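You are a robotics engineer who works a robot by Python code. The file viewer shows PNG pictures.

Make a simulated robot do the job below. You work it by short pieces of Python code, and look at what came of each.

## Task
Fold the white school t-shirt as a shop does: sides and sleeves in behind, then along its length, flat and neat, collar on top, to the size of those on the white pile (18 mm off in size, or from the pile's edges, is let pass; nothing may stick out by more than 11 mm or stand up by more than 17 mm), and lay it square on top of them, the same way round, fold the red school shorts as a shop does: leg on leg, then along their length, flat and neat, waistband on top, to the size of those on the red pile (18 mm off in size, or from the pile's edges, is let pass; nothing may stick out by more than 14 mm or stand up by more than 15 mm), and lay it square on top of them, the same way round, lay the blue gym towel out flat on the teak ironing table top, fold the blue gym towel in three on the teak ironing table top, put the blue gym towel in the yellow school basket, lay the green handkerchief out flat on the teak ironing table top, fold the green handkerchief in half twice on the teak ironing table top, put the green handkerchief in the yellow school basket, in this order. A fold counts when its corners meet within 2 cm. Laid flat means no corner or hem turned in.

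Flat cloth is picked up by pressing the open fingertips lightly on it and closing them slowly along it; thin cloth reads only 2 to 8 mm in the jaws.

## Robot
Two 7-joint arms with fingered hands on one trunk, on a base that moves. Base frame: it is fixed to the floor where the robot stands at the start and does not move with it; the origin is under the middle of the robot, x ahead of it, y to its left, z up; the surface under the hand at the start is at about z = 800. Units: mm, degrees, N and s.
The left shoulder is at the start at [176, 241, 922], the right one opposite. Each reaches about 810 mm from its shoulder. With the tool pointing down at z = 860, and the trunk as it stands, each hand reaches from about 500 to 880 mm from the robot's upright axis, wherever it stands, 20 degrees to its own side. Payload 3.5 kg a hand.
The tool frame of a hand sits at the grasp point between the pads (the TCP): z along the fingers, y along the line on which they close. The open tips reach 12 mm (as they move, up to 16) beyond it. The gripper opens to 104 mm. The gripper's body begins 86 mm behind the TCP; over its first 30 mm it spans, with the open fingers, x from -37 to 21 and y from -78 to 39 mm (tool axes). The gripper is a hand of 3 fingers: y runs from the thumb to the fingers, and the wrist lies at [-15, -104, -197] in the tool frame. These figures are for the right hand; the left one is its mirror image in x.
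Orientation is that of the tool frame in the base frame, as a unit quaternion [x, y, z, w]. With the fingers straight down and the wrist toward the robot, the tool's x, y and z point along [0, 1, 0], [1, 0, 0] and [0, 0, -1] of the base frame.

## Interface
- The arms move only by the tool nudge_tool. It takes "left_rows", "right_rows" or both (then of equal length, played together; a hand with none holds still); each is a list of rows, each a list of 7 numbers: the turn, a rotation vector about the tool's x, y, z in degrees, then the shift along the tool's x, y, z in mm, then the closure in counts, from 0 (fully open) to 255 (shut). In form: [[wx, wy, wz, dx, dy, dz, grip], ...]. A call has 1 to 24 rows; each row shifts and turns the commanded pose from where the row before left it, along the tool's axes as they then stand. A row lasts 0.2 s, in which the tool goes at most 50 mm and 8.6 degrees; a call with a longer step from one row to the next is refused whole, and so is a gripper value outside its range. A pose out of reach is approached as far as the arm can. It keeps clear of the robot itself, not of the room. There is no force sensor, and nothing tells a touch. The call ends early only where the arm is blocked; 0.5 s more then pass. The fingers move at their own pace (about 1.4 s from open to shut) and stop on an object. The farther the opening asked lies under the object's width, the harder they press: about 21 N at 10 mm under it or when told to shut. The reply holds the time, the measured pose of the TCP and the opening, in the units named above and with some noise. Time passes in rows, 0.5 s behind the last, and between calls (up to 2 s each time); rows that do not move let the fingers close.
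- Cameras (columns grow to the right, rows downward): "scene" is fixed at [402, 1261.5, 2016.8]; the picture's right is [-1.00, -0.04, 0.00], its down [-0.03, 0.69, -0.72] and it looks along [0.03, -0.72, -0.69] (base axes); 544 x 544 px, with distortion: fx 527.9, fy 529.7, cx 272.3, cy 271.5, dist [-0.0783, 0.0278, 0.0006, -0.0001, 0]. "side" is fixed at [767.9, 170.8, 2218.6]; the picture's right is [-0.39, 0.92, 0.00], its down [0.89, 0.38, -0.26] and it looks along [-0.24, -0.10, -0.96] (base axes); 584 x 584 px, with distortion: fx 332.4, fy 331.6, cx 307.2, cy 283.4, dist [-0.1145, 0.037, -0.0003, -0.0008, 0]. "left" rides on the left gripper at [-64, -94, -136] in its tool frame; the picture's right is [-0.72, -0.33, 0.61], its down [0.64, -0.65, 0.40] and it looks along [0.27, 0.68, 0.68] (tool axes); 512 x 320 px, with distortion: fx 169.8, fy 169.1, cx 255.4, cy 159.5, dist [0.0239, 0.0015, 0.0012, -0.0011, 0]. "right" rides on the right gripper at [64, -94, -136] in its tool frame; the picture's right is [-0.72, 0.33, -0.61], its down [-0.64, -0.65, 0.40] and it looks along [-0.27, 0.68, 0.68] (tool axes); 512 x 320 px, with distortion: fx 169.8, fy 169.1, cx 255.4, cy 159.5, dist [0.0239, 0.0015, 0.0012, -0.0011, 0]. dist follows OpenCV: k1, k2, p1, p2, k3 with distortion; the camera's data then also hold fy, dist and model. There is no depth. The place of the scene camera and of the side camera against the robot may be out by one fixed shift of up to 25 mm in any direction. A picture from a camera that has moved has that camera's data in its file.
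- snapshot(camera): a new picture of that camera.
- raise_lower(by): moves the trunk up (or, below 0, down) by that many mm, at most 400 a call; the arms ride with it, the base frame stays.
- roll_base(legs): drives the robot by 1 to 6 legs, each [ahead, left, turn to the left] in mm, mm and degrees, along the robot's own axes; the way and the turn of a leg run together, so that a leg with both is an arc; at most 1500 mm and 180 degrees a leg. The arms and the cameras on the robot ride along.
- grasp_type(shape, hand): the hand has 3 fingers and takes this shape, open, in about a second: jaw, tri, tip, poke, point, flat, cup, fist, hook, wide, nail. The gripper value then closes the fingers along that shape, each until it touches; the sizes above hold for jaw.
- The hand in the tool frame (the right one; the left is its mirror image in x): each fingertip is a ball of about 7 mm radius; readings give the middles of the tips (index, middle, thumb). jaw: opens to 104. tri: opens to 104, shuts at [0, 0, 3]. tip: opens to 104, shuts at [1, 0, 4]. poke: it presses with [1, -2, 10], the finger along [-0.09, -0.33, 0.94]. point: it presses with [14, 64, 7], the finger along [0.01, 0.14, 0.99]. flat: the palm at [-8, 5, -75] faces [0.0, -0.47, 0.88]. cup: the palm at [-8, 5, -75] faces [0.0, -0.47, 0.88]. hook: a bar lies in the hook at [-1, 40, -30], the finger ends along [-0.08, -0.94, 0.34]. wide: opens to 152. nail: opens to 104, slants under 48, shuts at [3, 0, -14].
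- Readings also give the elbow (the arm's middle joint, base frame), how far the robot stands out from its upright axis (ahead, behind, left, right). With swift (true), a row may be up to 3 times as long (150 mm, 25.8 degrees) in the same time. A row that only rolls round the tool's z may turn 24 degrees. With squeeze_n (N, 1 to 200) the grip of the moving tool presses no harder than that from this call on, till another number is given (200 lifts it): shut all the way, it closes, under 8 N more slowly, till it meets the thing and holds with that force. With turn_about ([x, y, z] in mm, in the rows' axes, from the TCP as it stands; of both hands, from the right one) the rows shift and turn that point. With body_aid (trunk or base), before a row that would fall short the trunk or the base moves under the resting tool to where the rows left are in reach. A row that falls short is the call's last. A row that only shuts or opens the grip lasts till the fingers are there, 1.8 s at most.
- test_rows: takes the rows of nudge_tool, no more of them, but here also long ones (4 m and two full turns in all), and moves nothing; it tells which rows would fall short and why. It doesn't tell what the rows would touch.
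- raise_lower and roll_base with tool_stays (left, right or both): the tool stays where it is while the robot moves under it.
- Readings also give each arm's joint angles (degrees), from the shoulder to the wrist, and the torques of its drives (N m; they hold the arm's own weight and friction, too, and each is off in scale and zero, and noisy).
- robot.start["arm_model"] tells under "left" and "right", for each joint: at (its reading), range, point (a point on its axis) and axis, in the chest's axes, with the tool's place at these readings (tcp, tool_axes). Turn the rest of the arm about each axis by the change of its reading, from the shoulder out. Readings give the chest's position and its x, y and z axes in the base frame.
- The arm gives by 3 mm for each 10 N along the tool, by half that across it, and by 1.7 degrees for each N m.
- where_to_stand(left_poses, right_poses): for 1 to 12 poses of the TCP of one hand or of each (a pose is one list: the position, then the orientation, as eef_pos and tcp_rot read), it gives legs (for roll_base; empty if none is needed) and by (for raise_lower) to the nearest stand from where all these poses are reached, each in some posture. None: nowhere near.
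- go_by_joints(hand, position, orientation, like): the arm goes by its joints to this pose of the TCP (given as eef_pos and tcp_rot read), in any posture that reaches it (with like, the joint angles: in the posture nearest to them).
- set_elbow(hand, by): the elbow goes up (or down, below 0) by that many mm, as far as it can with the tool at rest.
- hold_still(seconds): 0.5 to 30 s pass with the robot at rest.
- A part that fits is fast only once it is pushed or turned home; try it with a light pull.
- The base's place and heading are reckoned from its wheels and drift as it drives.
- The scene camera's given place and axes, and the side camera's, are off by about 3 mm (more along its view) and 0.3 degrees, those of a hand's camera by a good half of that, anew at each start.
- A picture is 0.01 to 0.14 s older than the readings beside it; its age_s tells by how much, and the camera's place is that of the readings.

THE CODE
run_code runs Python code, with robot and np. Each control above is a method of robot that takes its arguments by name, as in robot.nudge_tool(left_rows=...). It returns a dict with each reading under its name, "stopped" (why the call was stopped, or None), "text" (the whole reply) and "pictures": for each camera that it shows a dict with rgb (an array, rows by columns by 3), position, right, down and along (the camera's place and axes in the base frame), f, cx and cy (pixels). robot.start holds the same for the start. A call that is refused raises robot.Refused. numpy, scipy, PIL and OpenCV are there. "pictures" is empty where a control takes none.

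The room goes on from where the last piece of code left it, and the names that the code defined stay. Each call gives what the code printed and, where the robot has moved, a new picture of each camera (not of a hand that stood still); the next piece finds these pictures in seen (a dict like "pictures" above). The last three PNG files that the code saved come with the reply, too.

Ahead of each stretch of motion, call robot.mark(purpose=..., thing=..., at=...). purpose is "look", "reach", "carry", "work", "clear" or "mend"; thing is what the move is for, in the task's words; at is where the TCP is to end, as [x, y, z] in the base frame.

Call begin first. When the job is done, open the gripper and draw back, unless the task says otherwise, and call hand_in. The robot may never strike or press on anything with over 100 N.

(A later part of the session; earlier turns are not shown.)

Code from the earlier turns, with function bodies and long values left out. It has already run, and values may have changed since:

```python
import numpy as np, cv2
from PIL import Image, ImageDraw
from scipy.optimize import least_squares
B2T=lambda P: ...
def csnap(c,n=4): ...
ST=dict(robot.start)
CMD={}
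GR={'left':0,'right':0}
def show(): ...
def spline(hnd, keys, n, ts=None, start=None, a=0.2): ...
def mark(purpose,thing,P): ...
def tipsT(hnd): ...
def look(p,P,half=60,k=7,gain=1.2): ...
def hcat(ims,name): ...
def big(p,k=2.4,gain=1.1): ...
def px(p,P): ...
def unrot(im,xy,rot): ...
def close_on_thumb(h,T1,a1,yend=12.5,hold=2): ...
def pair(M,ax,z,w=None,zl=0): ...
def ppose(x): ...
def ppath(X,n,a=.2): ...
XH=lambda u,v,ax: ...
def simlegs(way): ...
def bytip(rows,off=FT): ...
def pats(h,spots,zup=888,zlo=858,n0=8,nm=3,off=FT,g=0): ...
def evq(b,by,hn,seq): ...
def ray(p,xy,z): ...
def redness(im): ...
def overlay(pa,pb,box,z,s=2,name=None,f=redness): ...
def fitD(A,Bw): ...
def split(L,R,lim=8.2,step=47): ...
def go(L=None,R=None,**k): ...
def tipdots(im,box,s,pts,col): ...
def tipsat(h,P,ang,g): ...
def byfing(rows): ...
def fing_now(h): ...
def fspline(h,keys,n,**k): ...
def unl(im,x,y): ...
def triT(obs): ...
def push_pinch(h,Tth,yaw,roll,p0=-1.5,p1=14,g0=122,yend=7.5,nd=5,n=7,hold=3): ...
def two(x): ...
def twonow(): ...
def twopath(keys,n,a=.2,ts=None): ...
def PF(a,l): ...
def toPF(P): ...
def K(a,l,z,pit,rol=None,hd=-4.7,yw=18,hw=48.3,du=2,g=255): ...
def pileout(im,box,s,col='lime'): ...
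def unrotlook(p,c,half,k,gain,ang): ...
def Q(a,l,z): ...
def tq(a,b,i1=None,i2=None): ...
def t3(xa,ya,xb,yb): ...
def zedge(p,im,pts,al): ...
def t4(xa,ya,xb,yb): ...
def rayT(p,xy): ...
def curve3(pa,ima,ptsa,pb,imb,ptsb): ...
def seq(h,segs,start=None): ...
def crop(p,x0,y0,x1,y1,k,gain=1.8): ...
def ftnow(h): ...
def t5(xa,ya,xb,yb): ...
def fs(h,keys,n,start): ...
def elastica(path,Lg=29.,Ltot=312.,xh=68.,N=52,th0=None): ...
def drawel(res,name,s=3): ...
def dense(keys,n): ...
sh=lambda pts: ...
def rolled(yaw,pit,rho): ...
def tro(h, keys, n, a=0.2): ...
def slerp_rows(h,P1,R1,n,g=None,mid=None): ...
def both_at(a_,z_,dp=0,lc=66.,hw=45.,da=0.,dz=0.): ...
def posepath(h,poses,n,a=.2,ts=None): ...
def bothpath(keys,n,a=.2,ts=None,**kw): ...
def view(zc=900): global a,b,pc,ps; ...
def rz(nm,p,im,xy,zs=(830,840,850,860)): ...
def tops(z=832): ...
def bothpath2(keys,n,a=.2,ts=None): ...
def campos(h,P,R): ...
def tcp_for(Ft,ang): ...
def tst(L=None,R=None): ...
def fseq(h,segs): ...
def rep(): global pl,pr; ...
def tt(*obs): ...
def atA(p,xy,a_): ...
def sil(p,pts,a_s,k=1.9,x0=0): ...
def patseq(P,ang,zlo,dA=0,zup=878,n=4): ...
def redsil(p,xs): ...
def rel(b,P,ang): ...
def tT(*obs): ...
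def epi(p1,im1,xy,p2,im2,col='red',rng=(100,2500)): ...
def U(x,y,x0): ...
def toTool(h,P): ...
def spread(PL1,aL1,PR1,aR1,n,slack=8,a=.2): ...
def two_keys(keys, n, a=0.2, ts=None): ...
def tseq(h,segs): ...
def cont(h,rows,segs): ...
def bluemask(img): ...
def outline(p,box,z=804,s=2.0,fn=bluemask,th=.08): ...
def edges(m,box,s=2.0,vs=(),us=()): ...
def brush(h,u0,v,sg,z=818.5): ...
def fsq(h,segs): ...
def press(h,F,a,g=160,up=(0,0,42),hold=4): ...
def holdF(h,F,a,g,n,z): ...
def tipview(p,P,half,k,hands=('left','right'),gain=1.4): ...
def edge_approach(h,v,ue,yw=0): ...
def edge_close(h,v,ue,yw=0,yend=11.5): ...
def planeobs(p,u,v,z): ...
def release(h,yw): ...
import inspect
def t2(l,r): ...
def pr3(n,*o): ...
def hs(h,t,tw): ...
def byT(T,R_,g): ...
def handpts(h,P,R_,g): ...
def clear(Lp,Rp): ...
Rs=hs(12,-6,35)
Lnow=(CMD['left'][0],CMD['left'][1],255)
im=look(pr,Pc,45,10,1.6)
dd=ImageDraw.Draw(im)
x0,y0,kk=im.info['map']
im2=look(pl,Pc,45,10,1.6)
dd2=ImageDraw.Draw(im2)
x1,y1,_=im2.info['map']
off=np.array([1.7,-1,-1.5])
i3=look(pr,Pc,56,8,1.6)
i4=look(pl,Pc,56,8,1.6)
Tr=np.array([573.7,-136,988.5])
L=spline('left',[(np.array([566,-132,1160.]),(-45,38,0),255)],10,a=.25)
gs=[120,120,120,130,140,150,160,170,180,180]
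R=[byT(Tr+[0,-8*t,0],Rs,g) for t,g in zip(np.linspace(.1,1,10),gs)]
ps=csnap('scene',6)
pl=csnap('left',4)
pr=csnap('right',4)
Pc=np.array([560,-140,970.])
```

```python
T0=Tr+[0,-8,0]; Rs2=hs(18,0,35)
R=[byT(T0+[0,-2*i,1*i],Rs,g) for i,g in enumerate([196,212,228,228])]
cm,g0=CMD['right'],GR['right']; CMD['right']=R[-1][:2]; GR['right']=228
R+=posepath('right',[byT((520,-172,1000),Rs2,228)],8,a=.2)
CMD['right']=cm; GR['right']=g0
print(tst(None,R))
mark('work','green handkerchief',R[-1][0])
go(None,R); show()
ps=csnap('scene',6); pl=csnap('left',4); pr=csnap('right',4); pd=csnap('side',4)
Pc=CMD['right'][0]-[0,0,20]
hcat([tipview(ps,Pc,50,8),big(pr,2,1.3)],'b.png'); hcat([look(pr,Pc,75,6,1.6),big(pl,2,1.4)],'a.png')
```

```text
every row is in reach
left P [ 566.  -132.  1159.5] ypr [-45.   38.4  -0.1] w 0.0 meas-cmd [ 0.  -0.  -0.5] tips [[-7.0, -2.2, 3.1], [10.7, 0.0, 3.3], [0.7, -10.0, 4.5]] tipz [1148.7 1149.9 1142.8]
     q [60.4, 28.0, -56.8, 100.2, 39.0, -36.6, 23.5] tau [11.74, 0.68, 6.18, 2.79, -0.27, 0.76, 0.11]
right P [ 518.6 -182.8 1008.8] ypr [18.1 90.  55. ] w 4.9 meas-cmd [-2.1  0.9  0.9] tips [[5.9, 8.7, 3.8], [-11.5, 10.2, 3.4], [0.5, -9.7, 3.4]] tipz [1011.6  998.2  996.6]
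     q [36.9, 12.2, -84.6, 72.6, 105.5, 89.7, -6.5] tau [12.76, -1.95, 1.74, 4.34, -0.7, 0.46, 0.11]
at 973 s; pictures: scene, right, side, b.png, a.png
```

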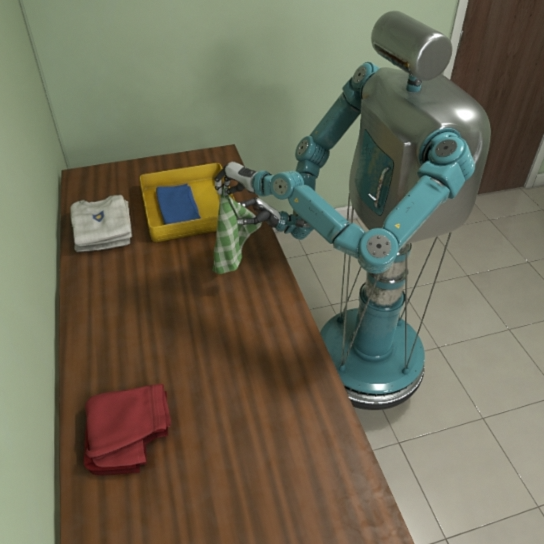

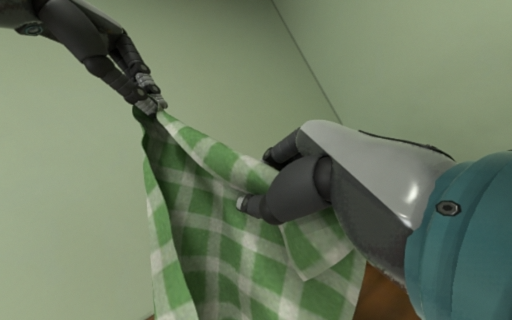

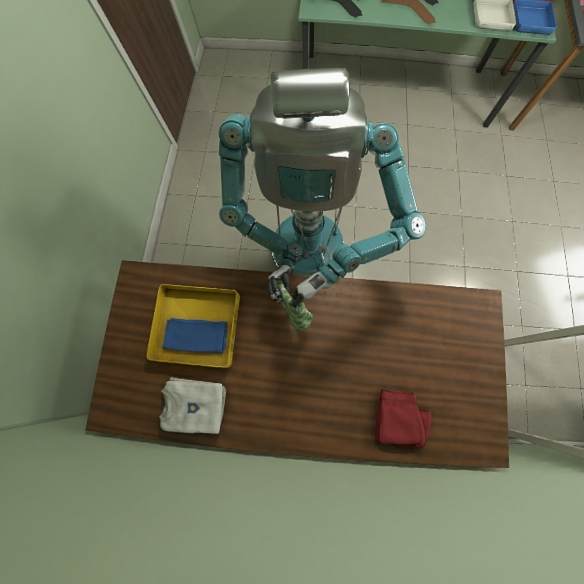

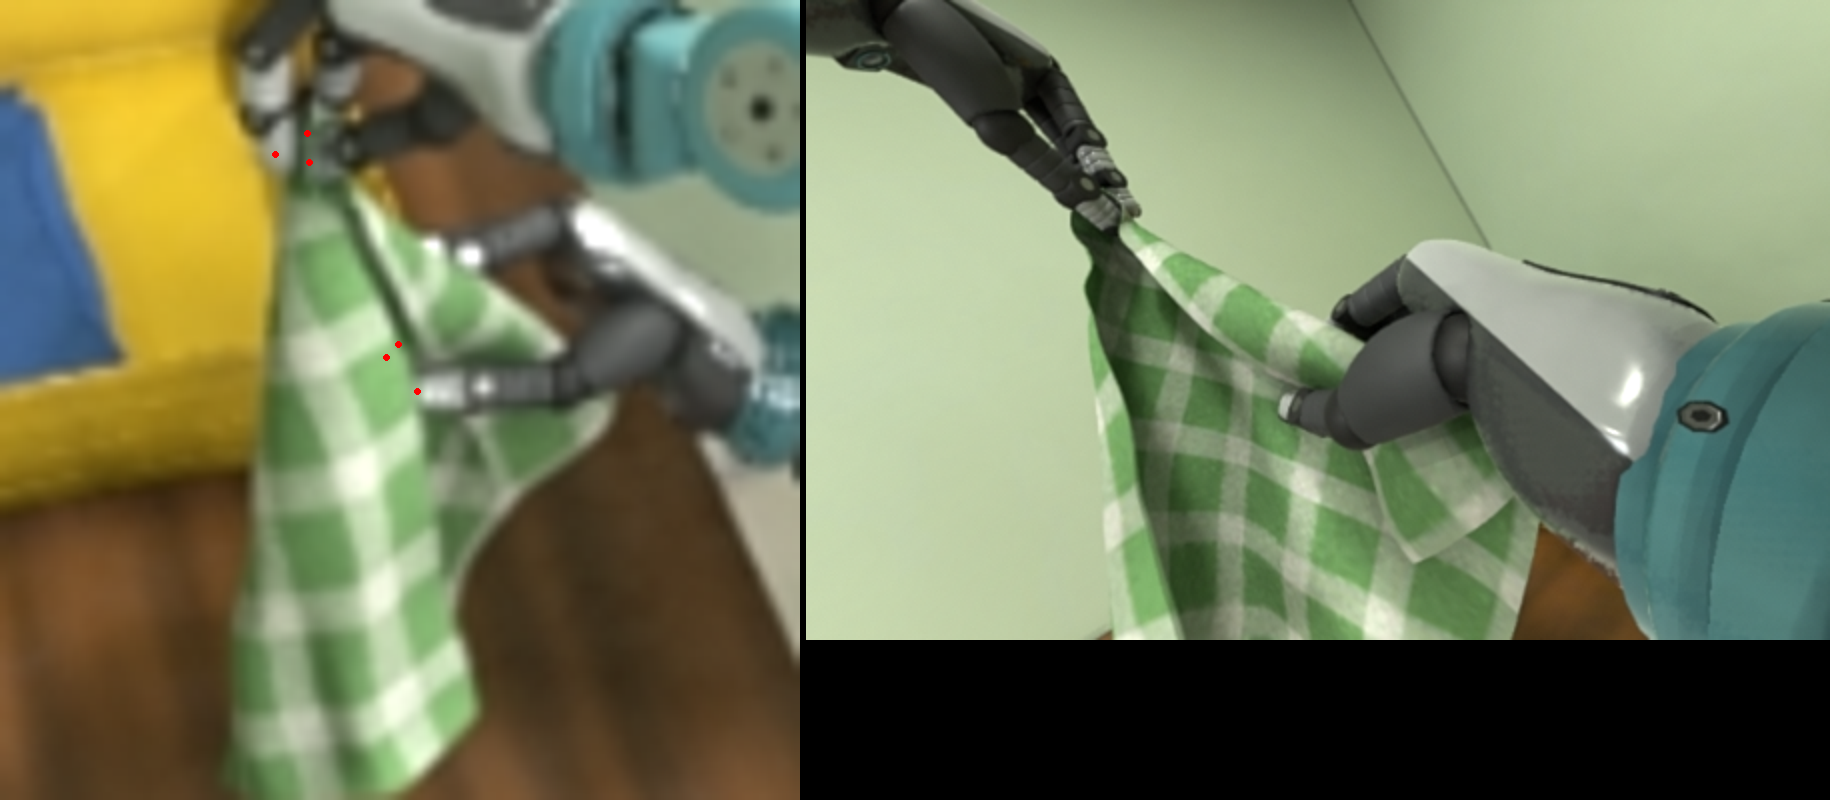

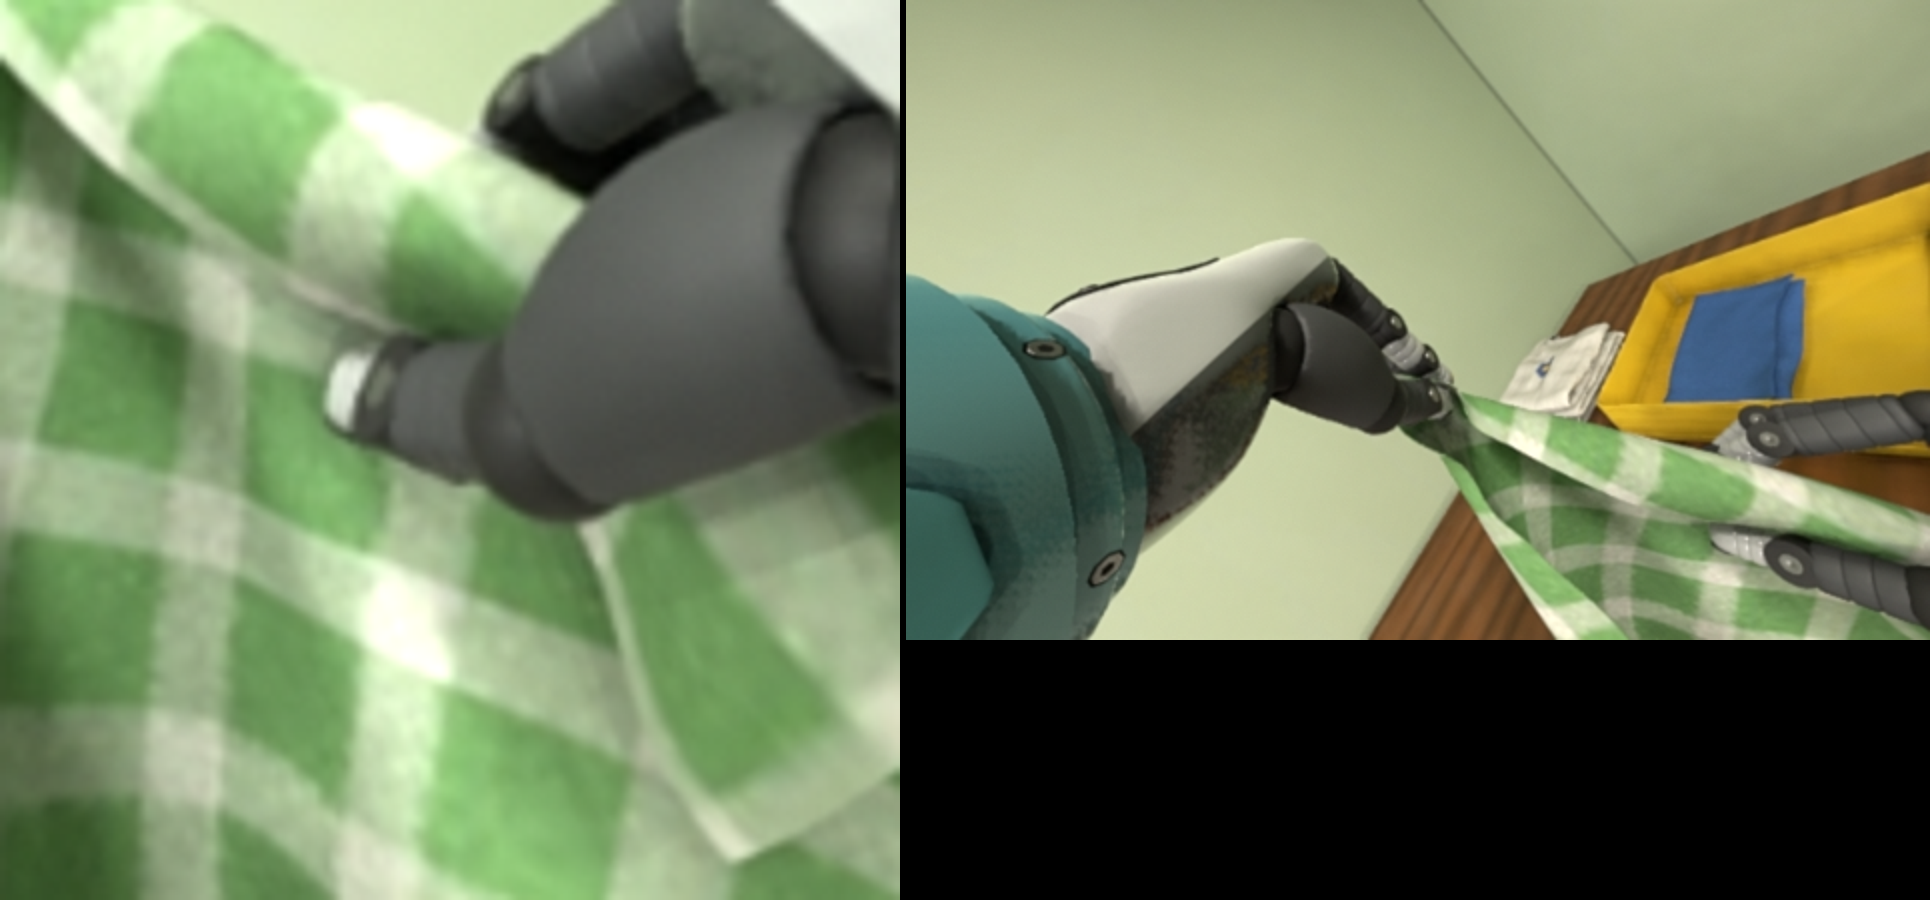

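```python
L=spline('left',[(np.array([566,-132,1160.]),(15,34,0),255)],12,a=.2)
R=posepath('right',[byT((534,-162,1050),hs(16,-3,35),224),byT((552,-149,1094),hs(14,-6,35),224)],12,a=.2)
print(tst(L,R),[clear(l,r) for l,r in zip(L,R)][-4:])
```

```text
every row is in reach [(54, np.int64(6), np.int64(0)), (44, np.int64(6), np.int64(0)), (38, np.int64(6), np.int64(0)), (36, np.int64(6), np.int64(0))]
at 975 s; pictures: scene, side
```

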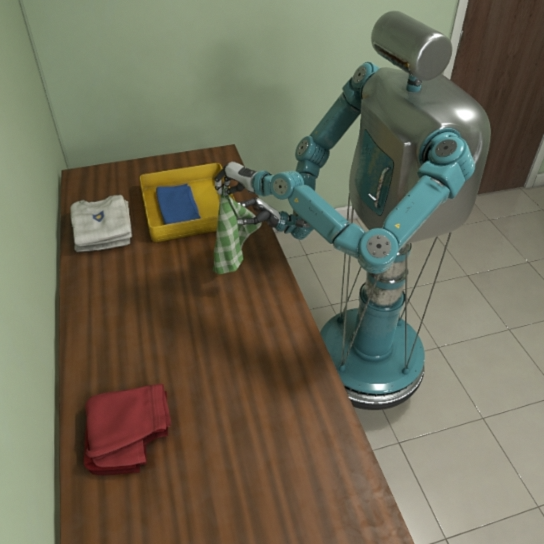

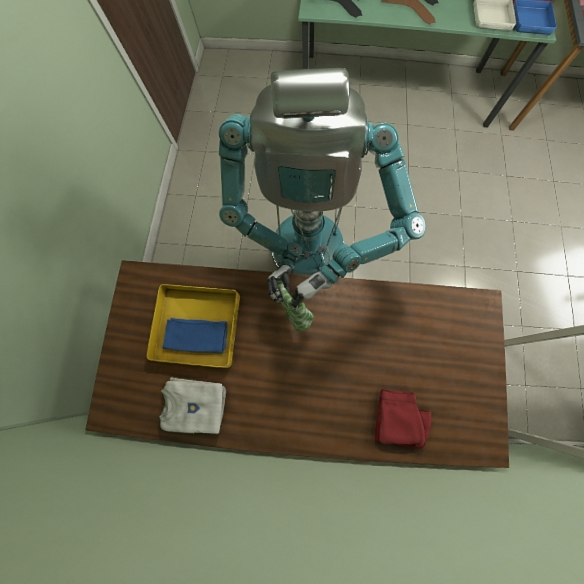

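```python
print(min(clear(l,r) for l,r in zip(L,R)))
mark('work','green handkerchief',R[-1][0])
go(L,R); show()
def view4(Pc,h1=50,h2=75):
    global ps,pl,pr,pd
    ps=csnap('scene',6); pl=csnap('left',4); pr=csnap('right',4); pd=csnap('side',4)
    hcat([tipview(ps,Pc,h1,400//h1),big(pr,2,1.3)],'b.png'); hcat([look(pr,Pc,h2,450//h2,1.6),big(pl,2,1.4)],'a.png')
view4(CMD['right'][0]-[0,0,20],66)
```

```text
(36, np.int64(6), np.int64(0))
left P [ 566.2 -131.2 1159.6] ypr [15.1 34.1 -0.2] w 0.0 meas-cmd [ 0.2  0.8 -0.4] tips [[-7.0, -2.2, 3.1], [10.7, 0.0, 3.3], [-0.1, -9.7, 4.0]] tipz [1148.8 1149.8 1143.9]
     q [59.7, -3.5, -60.3, 90.7, -21.3, -99.3, 65.1] tau [11.64, -3.35, 4.72, 3.27, -0.81, 0.36, 0.03]
right P [ 551.  -161.2 1103.2] ypr [ 22.3 100.3  54.4] w 12.2 meas-cmd [-0.1  0.3  1.2] tips [[6.2, 12.7, 4.3], [-11.3, 12.3, 3.8], [-0.6, -13.8, 2.4]] tipz [1109.  1094.4 1088.1]
     q [43.6, 7.8, -79.9, 75.8, 106.2, 91.2, -15.5] tau [15.63, -2.62, 2.15, 4.78, -0.63, 0.13, 0.02]
at 978 s; pictures: scene, right, left, side, b.png, a.png
```

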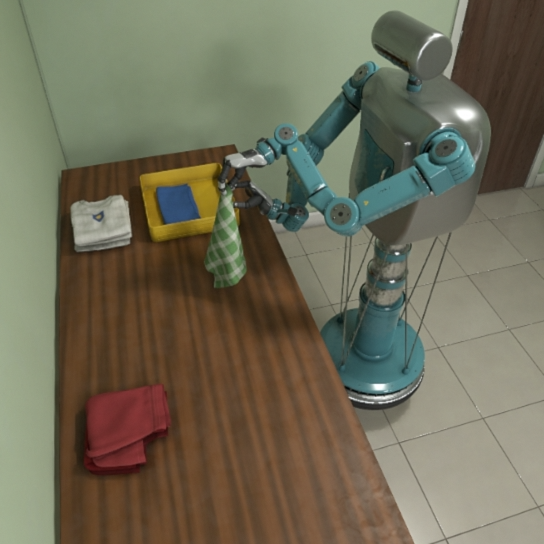

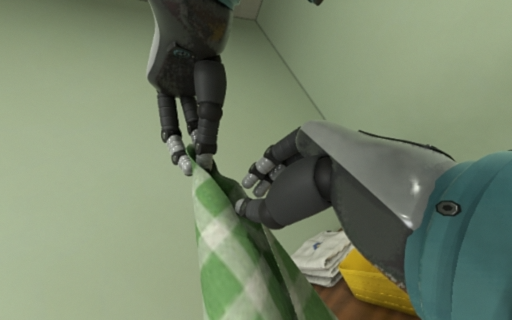

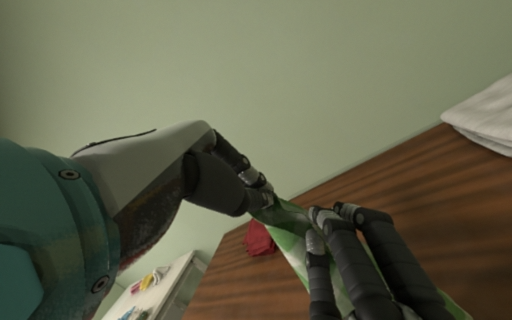

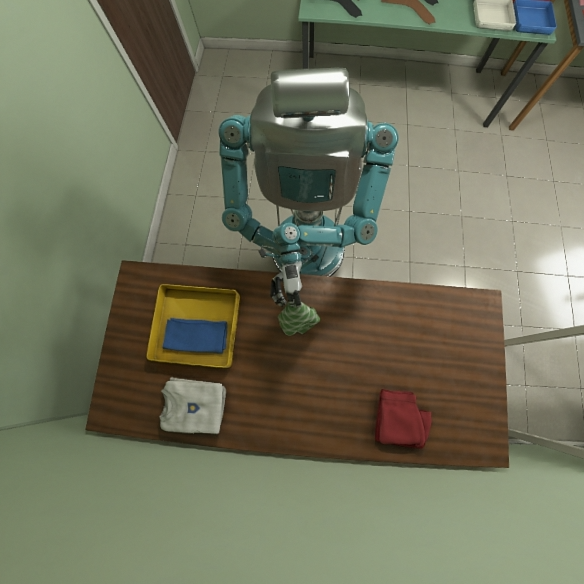

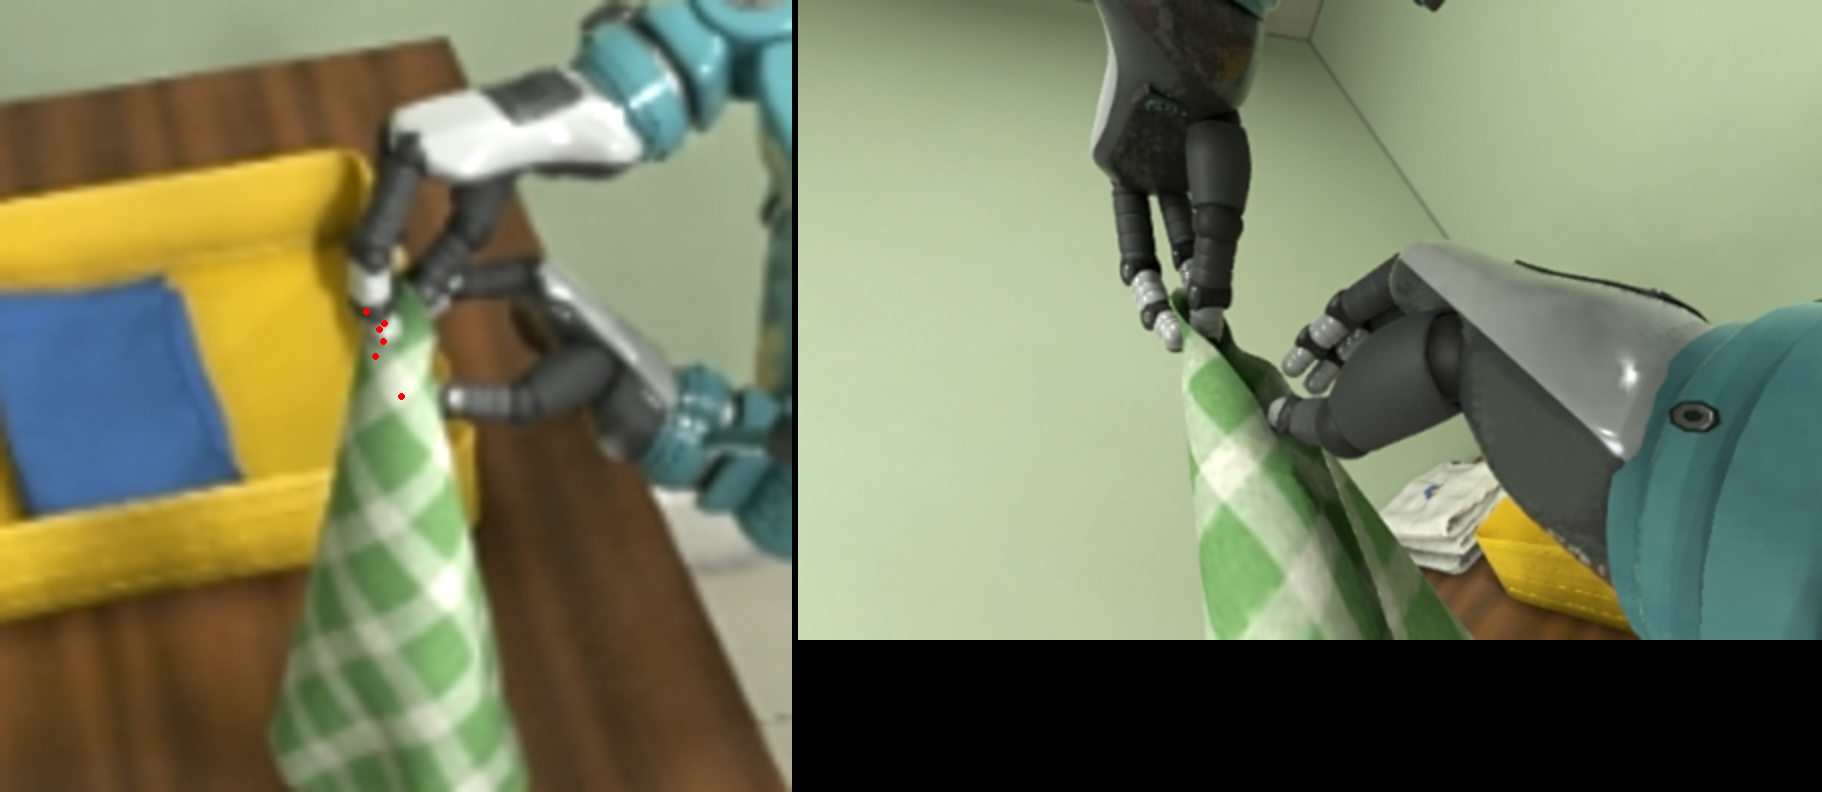

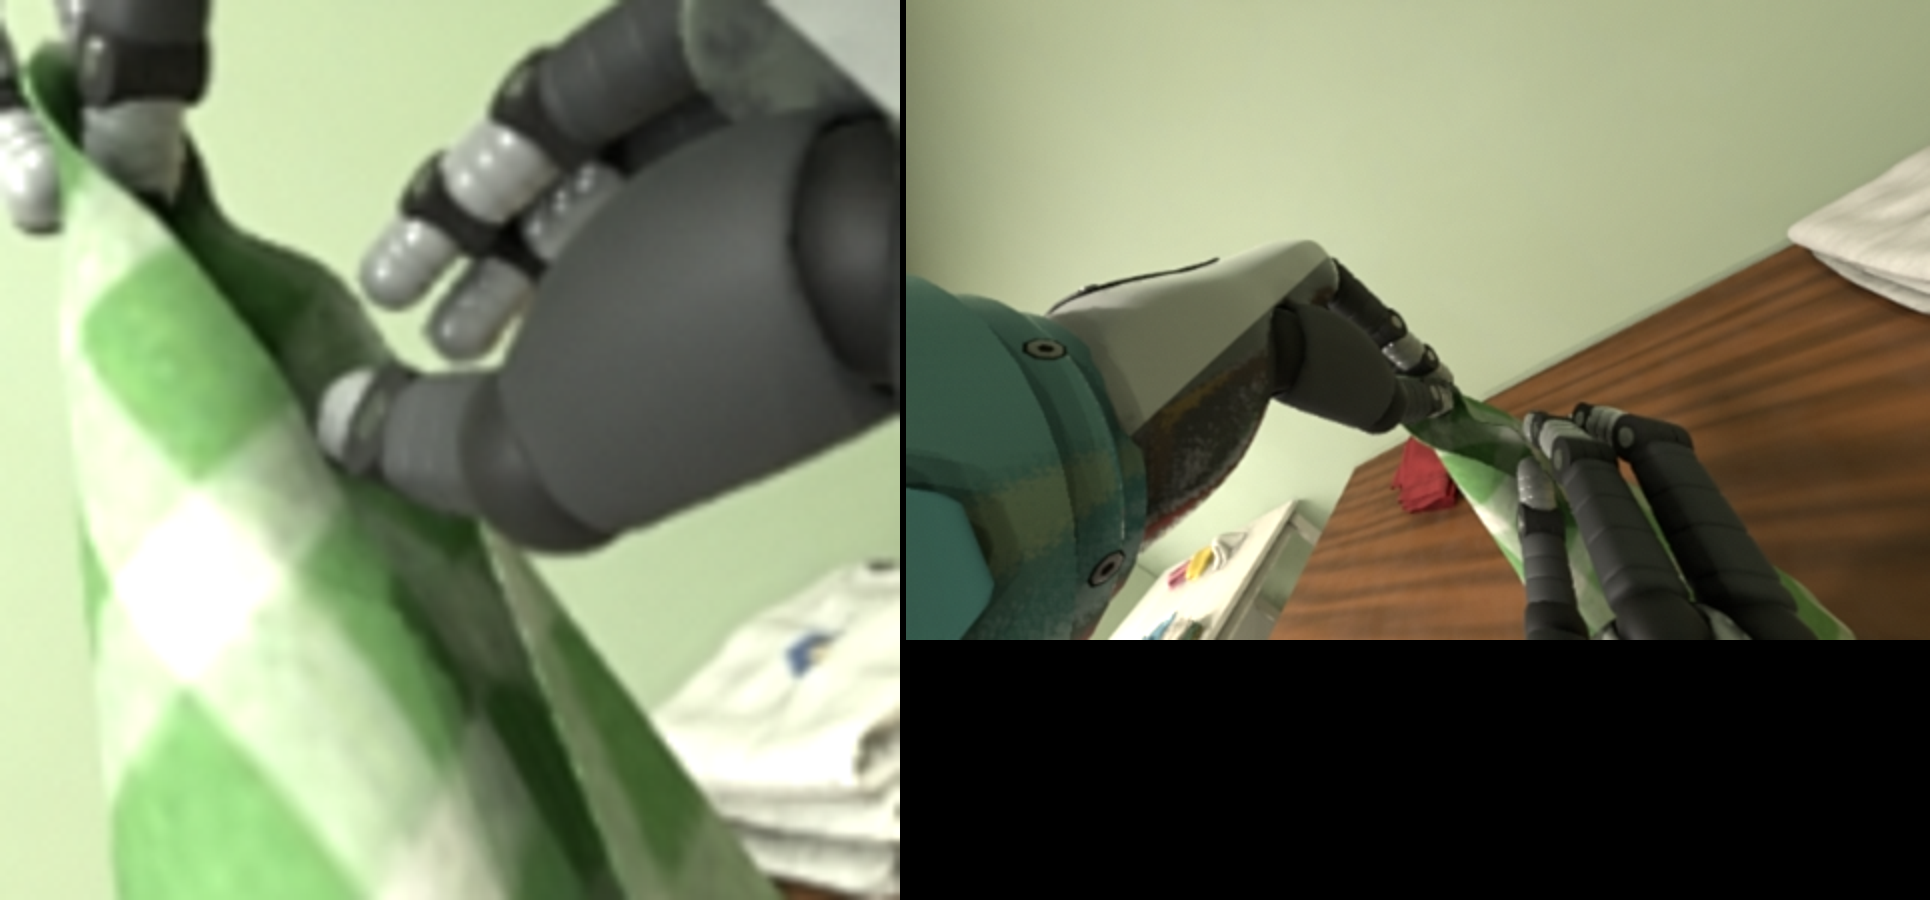

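```python
Pc=CMD['right'][0]
i4=look(pl,Pc,40,11,2.0); i3=look(pr,Pc,45,10,2.0)
def gridmarks(p,im,pts,col='red'):
    dd=ImageDraw.Draw(im); x0,y0,kk=im.info['map']
    for P,t in pts:
        x,y=px(p,np.array(P,float)); x=(x+.5-x0)*kk; y=(y+.5-y0)*kk; dd.ellipse([x-3,y-3,x+3,y+3],fill=col); dd.text((x+6,y-4),t,fill=col)
a=i4.copy(); a.info=i4.info; b_=i3.copy(); b_.info=i3.info
for xy,c in zip([(345,290),(400,365),(480,520),(540,680)],['red','yellow','cyan','magenta']):
    pass
hcat([i4,i3],'a.png'); print(tipsT('right'))
```

```text
[[ 555.55132451 -167.14657113 1115.9581087 ]
 [ 558.87457536 -176.36147394 1101.44254567]
 [ 551.54255056 -149.84370364 1095.06216393]]
at 978 s; pictures: a.png
```

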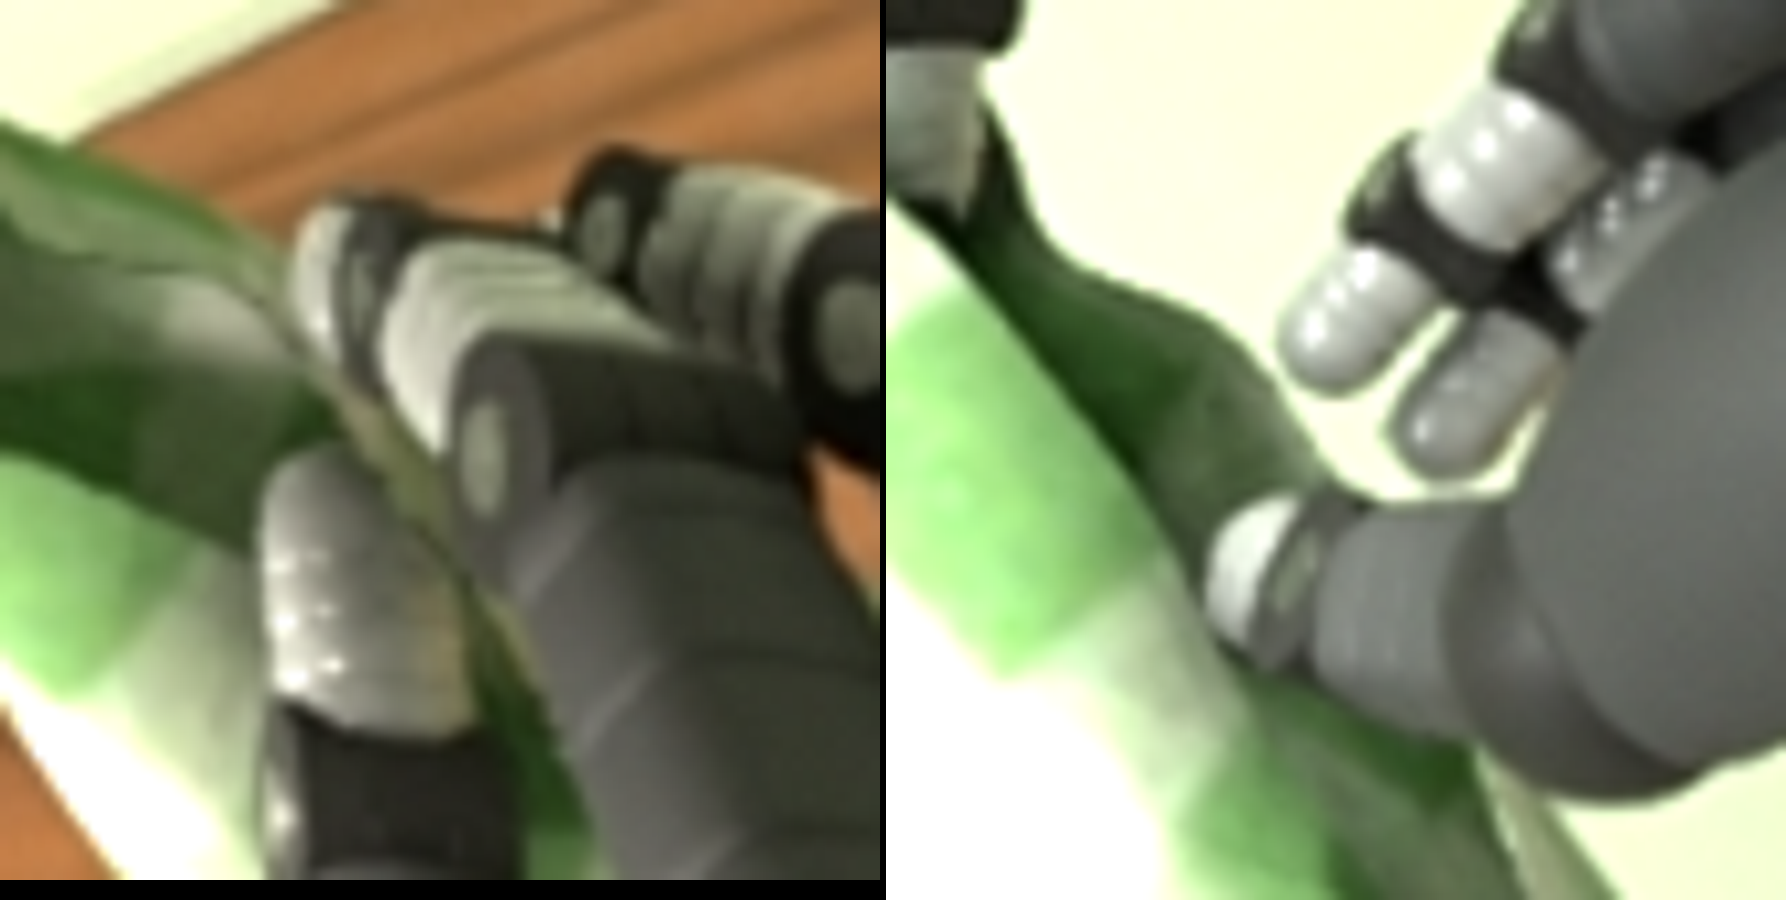

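```python
def tP(P0,*obs):
    f_=lambda X: np.concatenate([np.array(px(p,X))-np.array(unl(im,x,y)) for p,im,x,y in obs])
    s_=least_squares(f_,np.array(P0,float),diff_step=1e-4); return np.round(s_.x,1),np.round(np.abs(s_.fun).max(),1)
for l,r in [((165,272),(1195,320)),((320,380),(1320,458))]:
    P,e=tP(Pc,(pl,i4,*l),(pr,i3,r[0]-886,r[1])); print(P,e,'tool',np.round(CMD['right'][1].T@(P-B2T(np.array(ST['right_eef_pos'])))))
P,e=tP(Pc,(pl,i4,325,505),(pr,i3,1262-886,560)); print('thumb',P,e)
P,e=tP(Pc,(pl,i4,335,270),(pr,i3,1335-886,340)); print('index',P,e)
```

```text
[ 554.8 -152.6 1124.7] 2.4 tool [30. -9. 26.]
[ 554.9 -156.8 1107.3] 4.3 tool [ 13. -16.  23.]
thumb [ 553.1 -147.9 1098.2] 1.4
index [ 554.7 -165.  1117.6] 3.6
at 978 s; pictures: none, as the robot has not moved
```

```python
Rs3=hs(14,-6,35); P0=CMD['right'][0]; P1=P0+[16,6,0]
R=posepath('right',[(P1,Rs3,224)],4,a=.2)+[(P1,Rs3,240)]*3
print(tst(None,R))
mark('work','green handkerchief',P1)
go(None,R); show()
view4(CMD['right'][0]-[0,0,20],66)
hcat([look(pl,CMD['right'][0],40,11,2.0),look(pr,CMD['right'][0],45,10,2.0)],'a.png')
```

```text
every row is in reach
left P [ 566.2 -131.6 1159.6] ypr [14.9 34.2 -0.2] w 0.0 meas-cmd [ 0.2  0.4 -0.4] tips [[-7.0, -2.2, 3.1], [10.7, 0.0, 3.3], [-0.1, -9.7, 4.0]] tipz [1148.8 1149.8 1143.8]
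     q [59.7, -3.5, -60.2, 90.7, -21.3, -99.2, 65.0] tau [11.78, -2.85, 4.51, 3.42, -0.94, 0.33, 0.07]
right P [ 566.4 -154.3 1103.8] ypr [ 22.4 100.2  54.4] w 5.8 meas-cmd [-0.8  1.3  1.8] tips [[6.5, 9.1, 3.5], [-10.7, 8.6, 2.6], [0.5, -5.8, 1.9]] tipz [1107.7 1093.3 1094.1]
     q [44.8, 5.4, -78.9, 70.9, 106.6, 89.3, -13.6] tau [15.24, -3.17, 2.05, 4.19, -0.59, 0.18, 0.07]
at 983 s; pictures: scene, right, side, b.png, a.png
```

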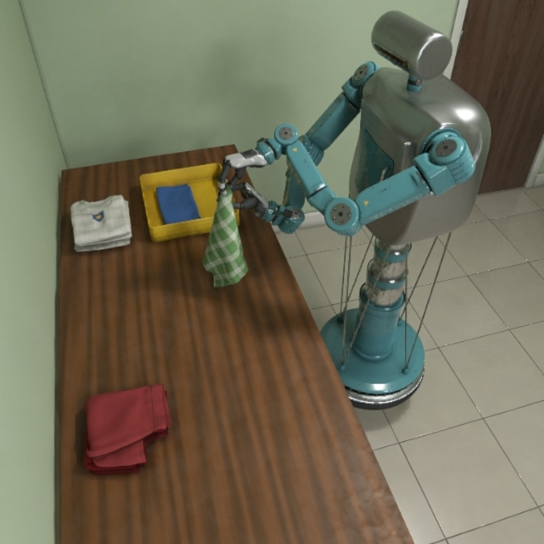

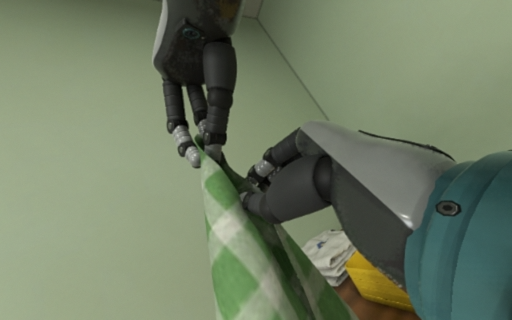

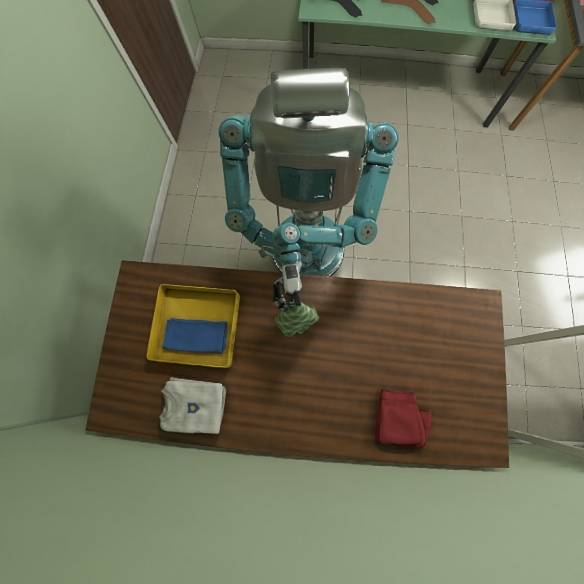

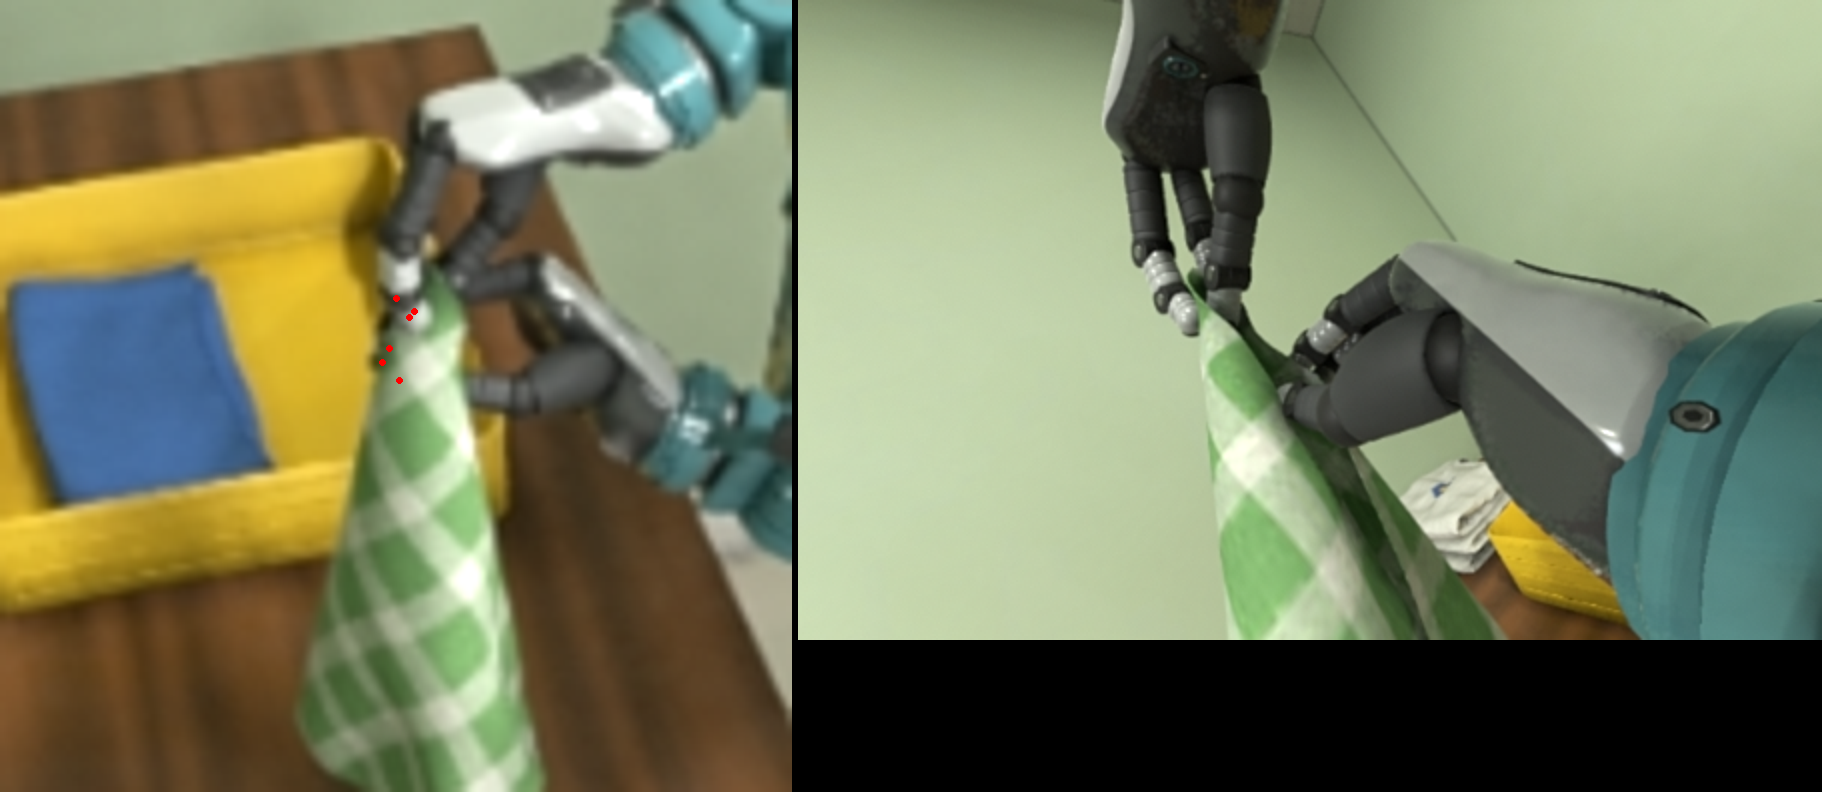

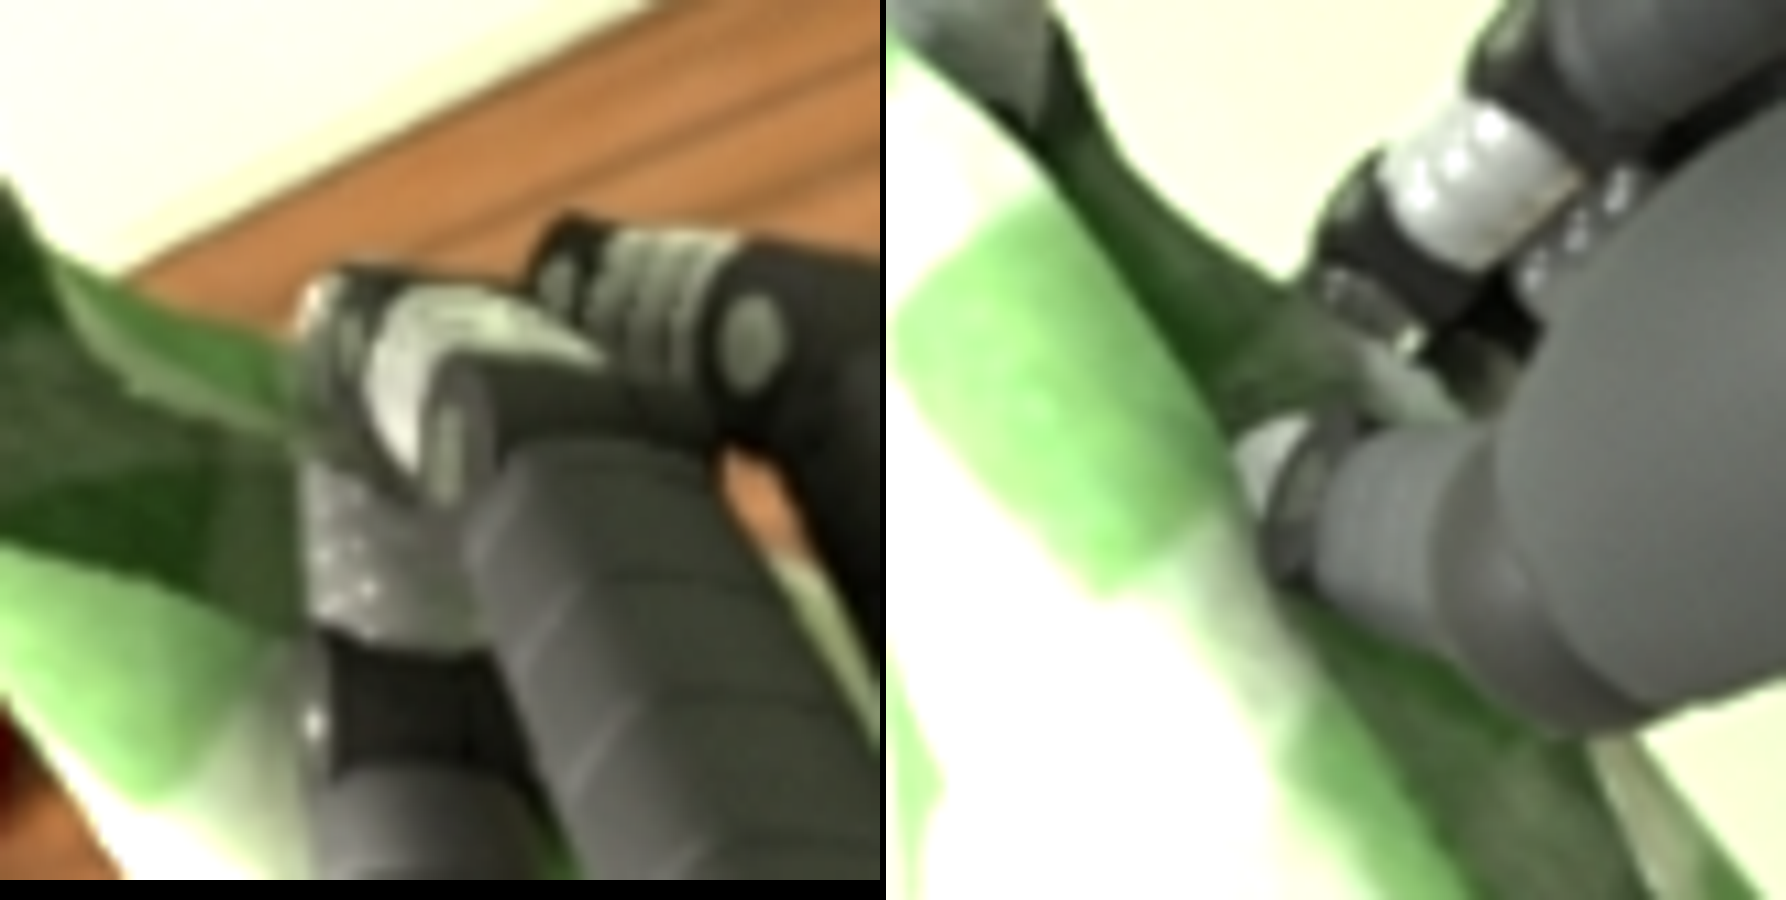

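```python
L=spline('left',[(np.array([564,-132,1215.]),(15,34,0),255)],9,a=.25)
R=posepath('right',[(P1+[5,0,-30],hs(14,-4,32),240)],9,a=.25)
print(tst(L,R))
mark('work','green handkerchief',R[-1][0])
go(L,R); show()
view4(CMD['right'][0]-[0,0,20],66)
```

```text
every row is in reach
left P [ 564.5 -131.1 1214. ] ypr [14.9 34.2 -0.2] w 0.0 meas-cmd [ 0.5  0.9 -1. ] tips [[-7.0, -2.2, 3.1], [10.7, 0.0, 3.3], [-0.1, -9.7, 4.0]] tipz [1203.2 1204.2 1198.2]
     q [72.1, -1.7, -64.4, 91.8, -8.8, -105.5, 68.5] tau [12.31, -2.36, 5.21, 1.83, -0.9, 0.35, 0.1]
right P [ 571.7 -155.1 1073.3] ypr [20.6 97.7 57.5] w 4.1 meas-cmd [-0.5  0.4  1.3] tips [[5.3, 10.5, 3.7], [-10.2, 8.9, 3.2], [0.3, -8.8, 2.7]] tipz [1076.6 1062.7 1062.1]
     q [43.2, 3.3, -78.5, 65.0, 107.4, 88.0, -7.9] tau [15.37, -2.99, 1.79, 4.64, -0.64, 0.25, 0.04]
at 987 s; pictures: scene, right, left, side, b.png, a.png
```

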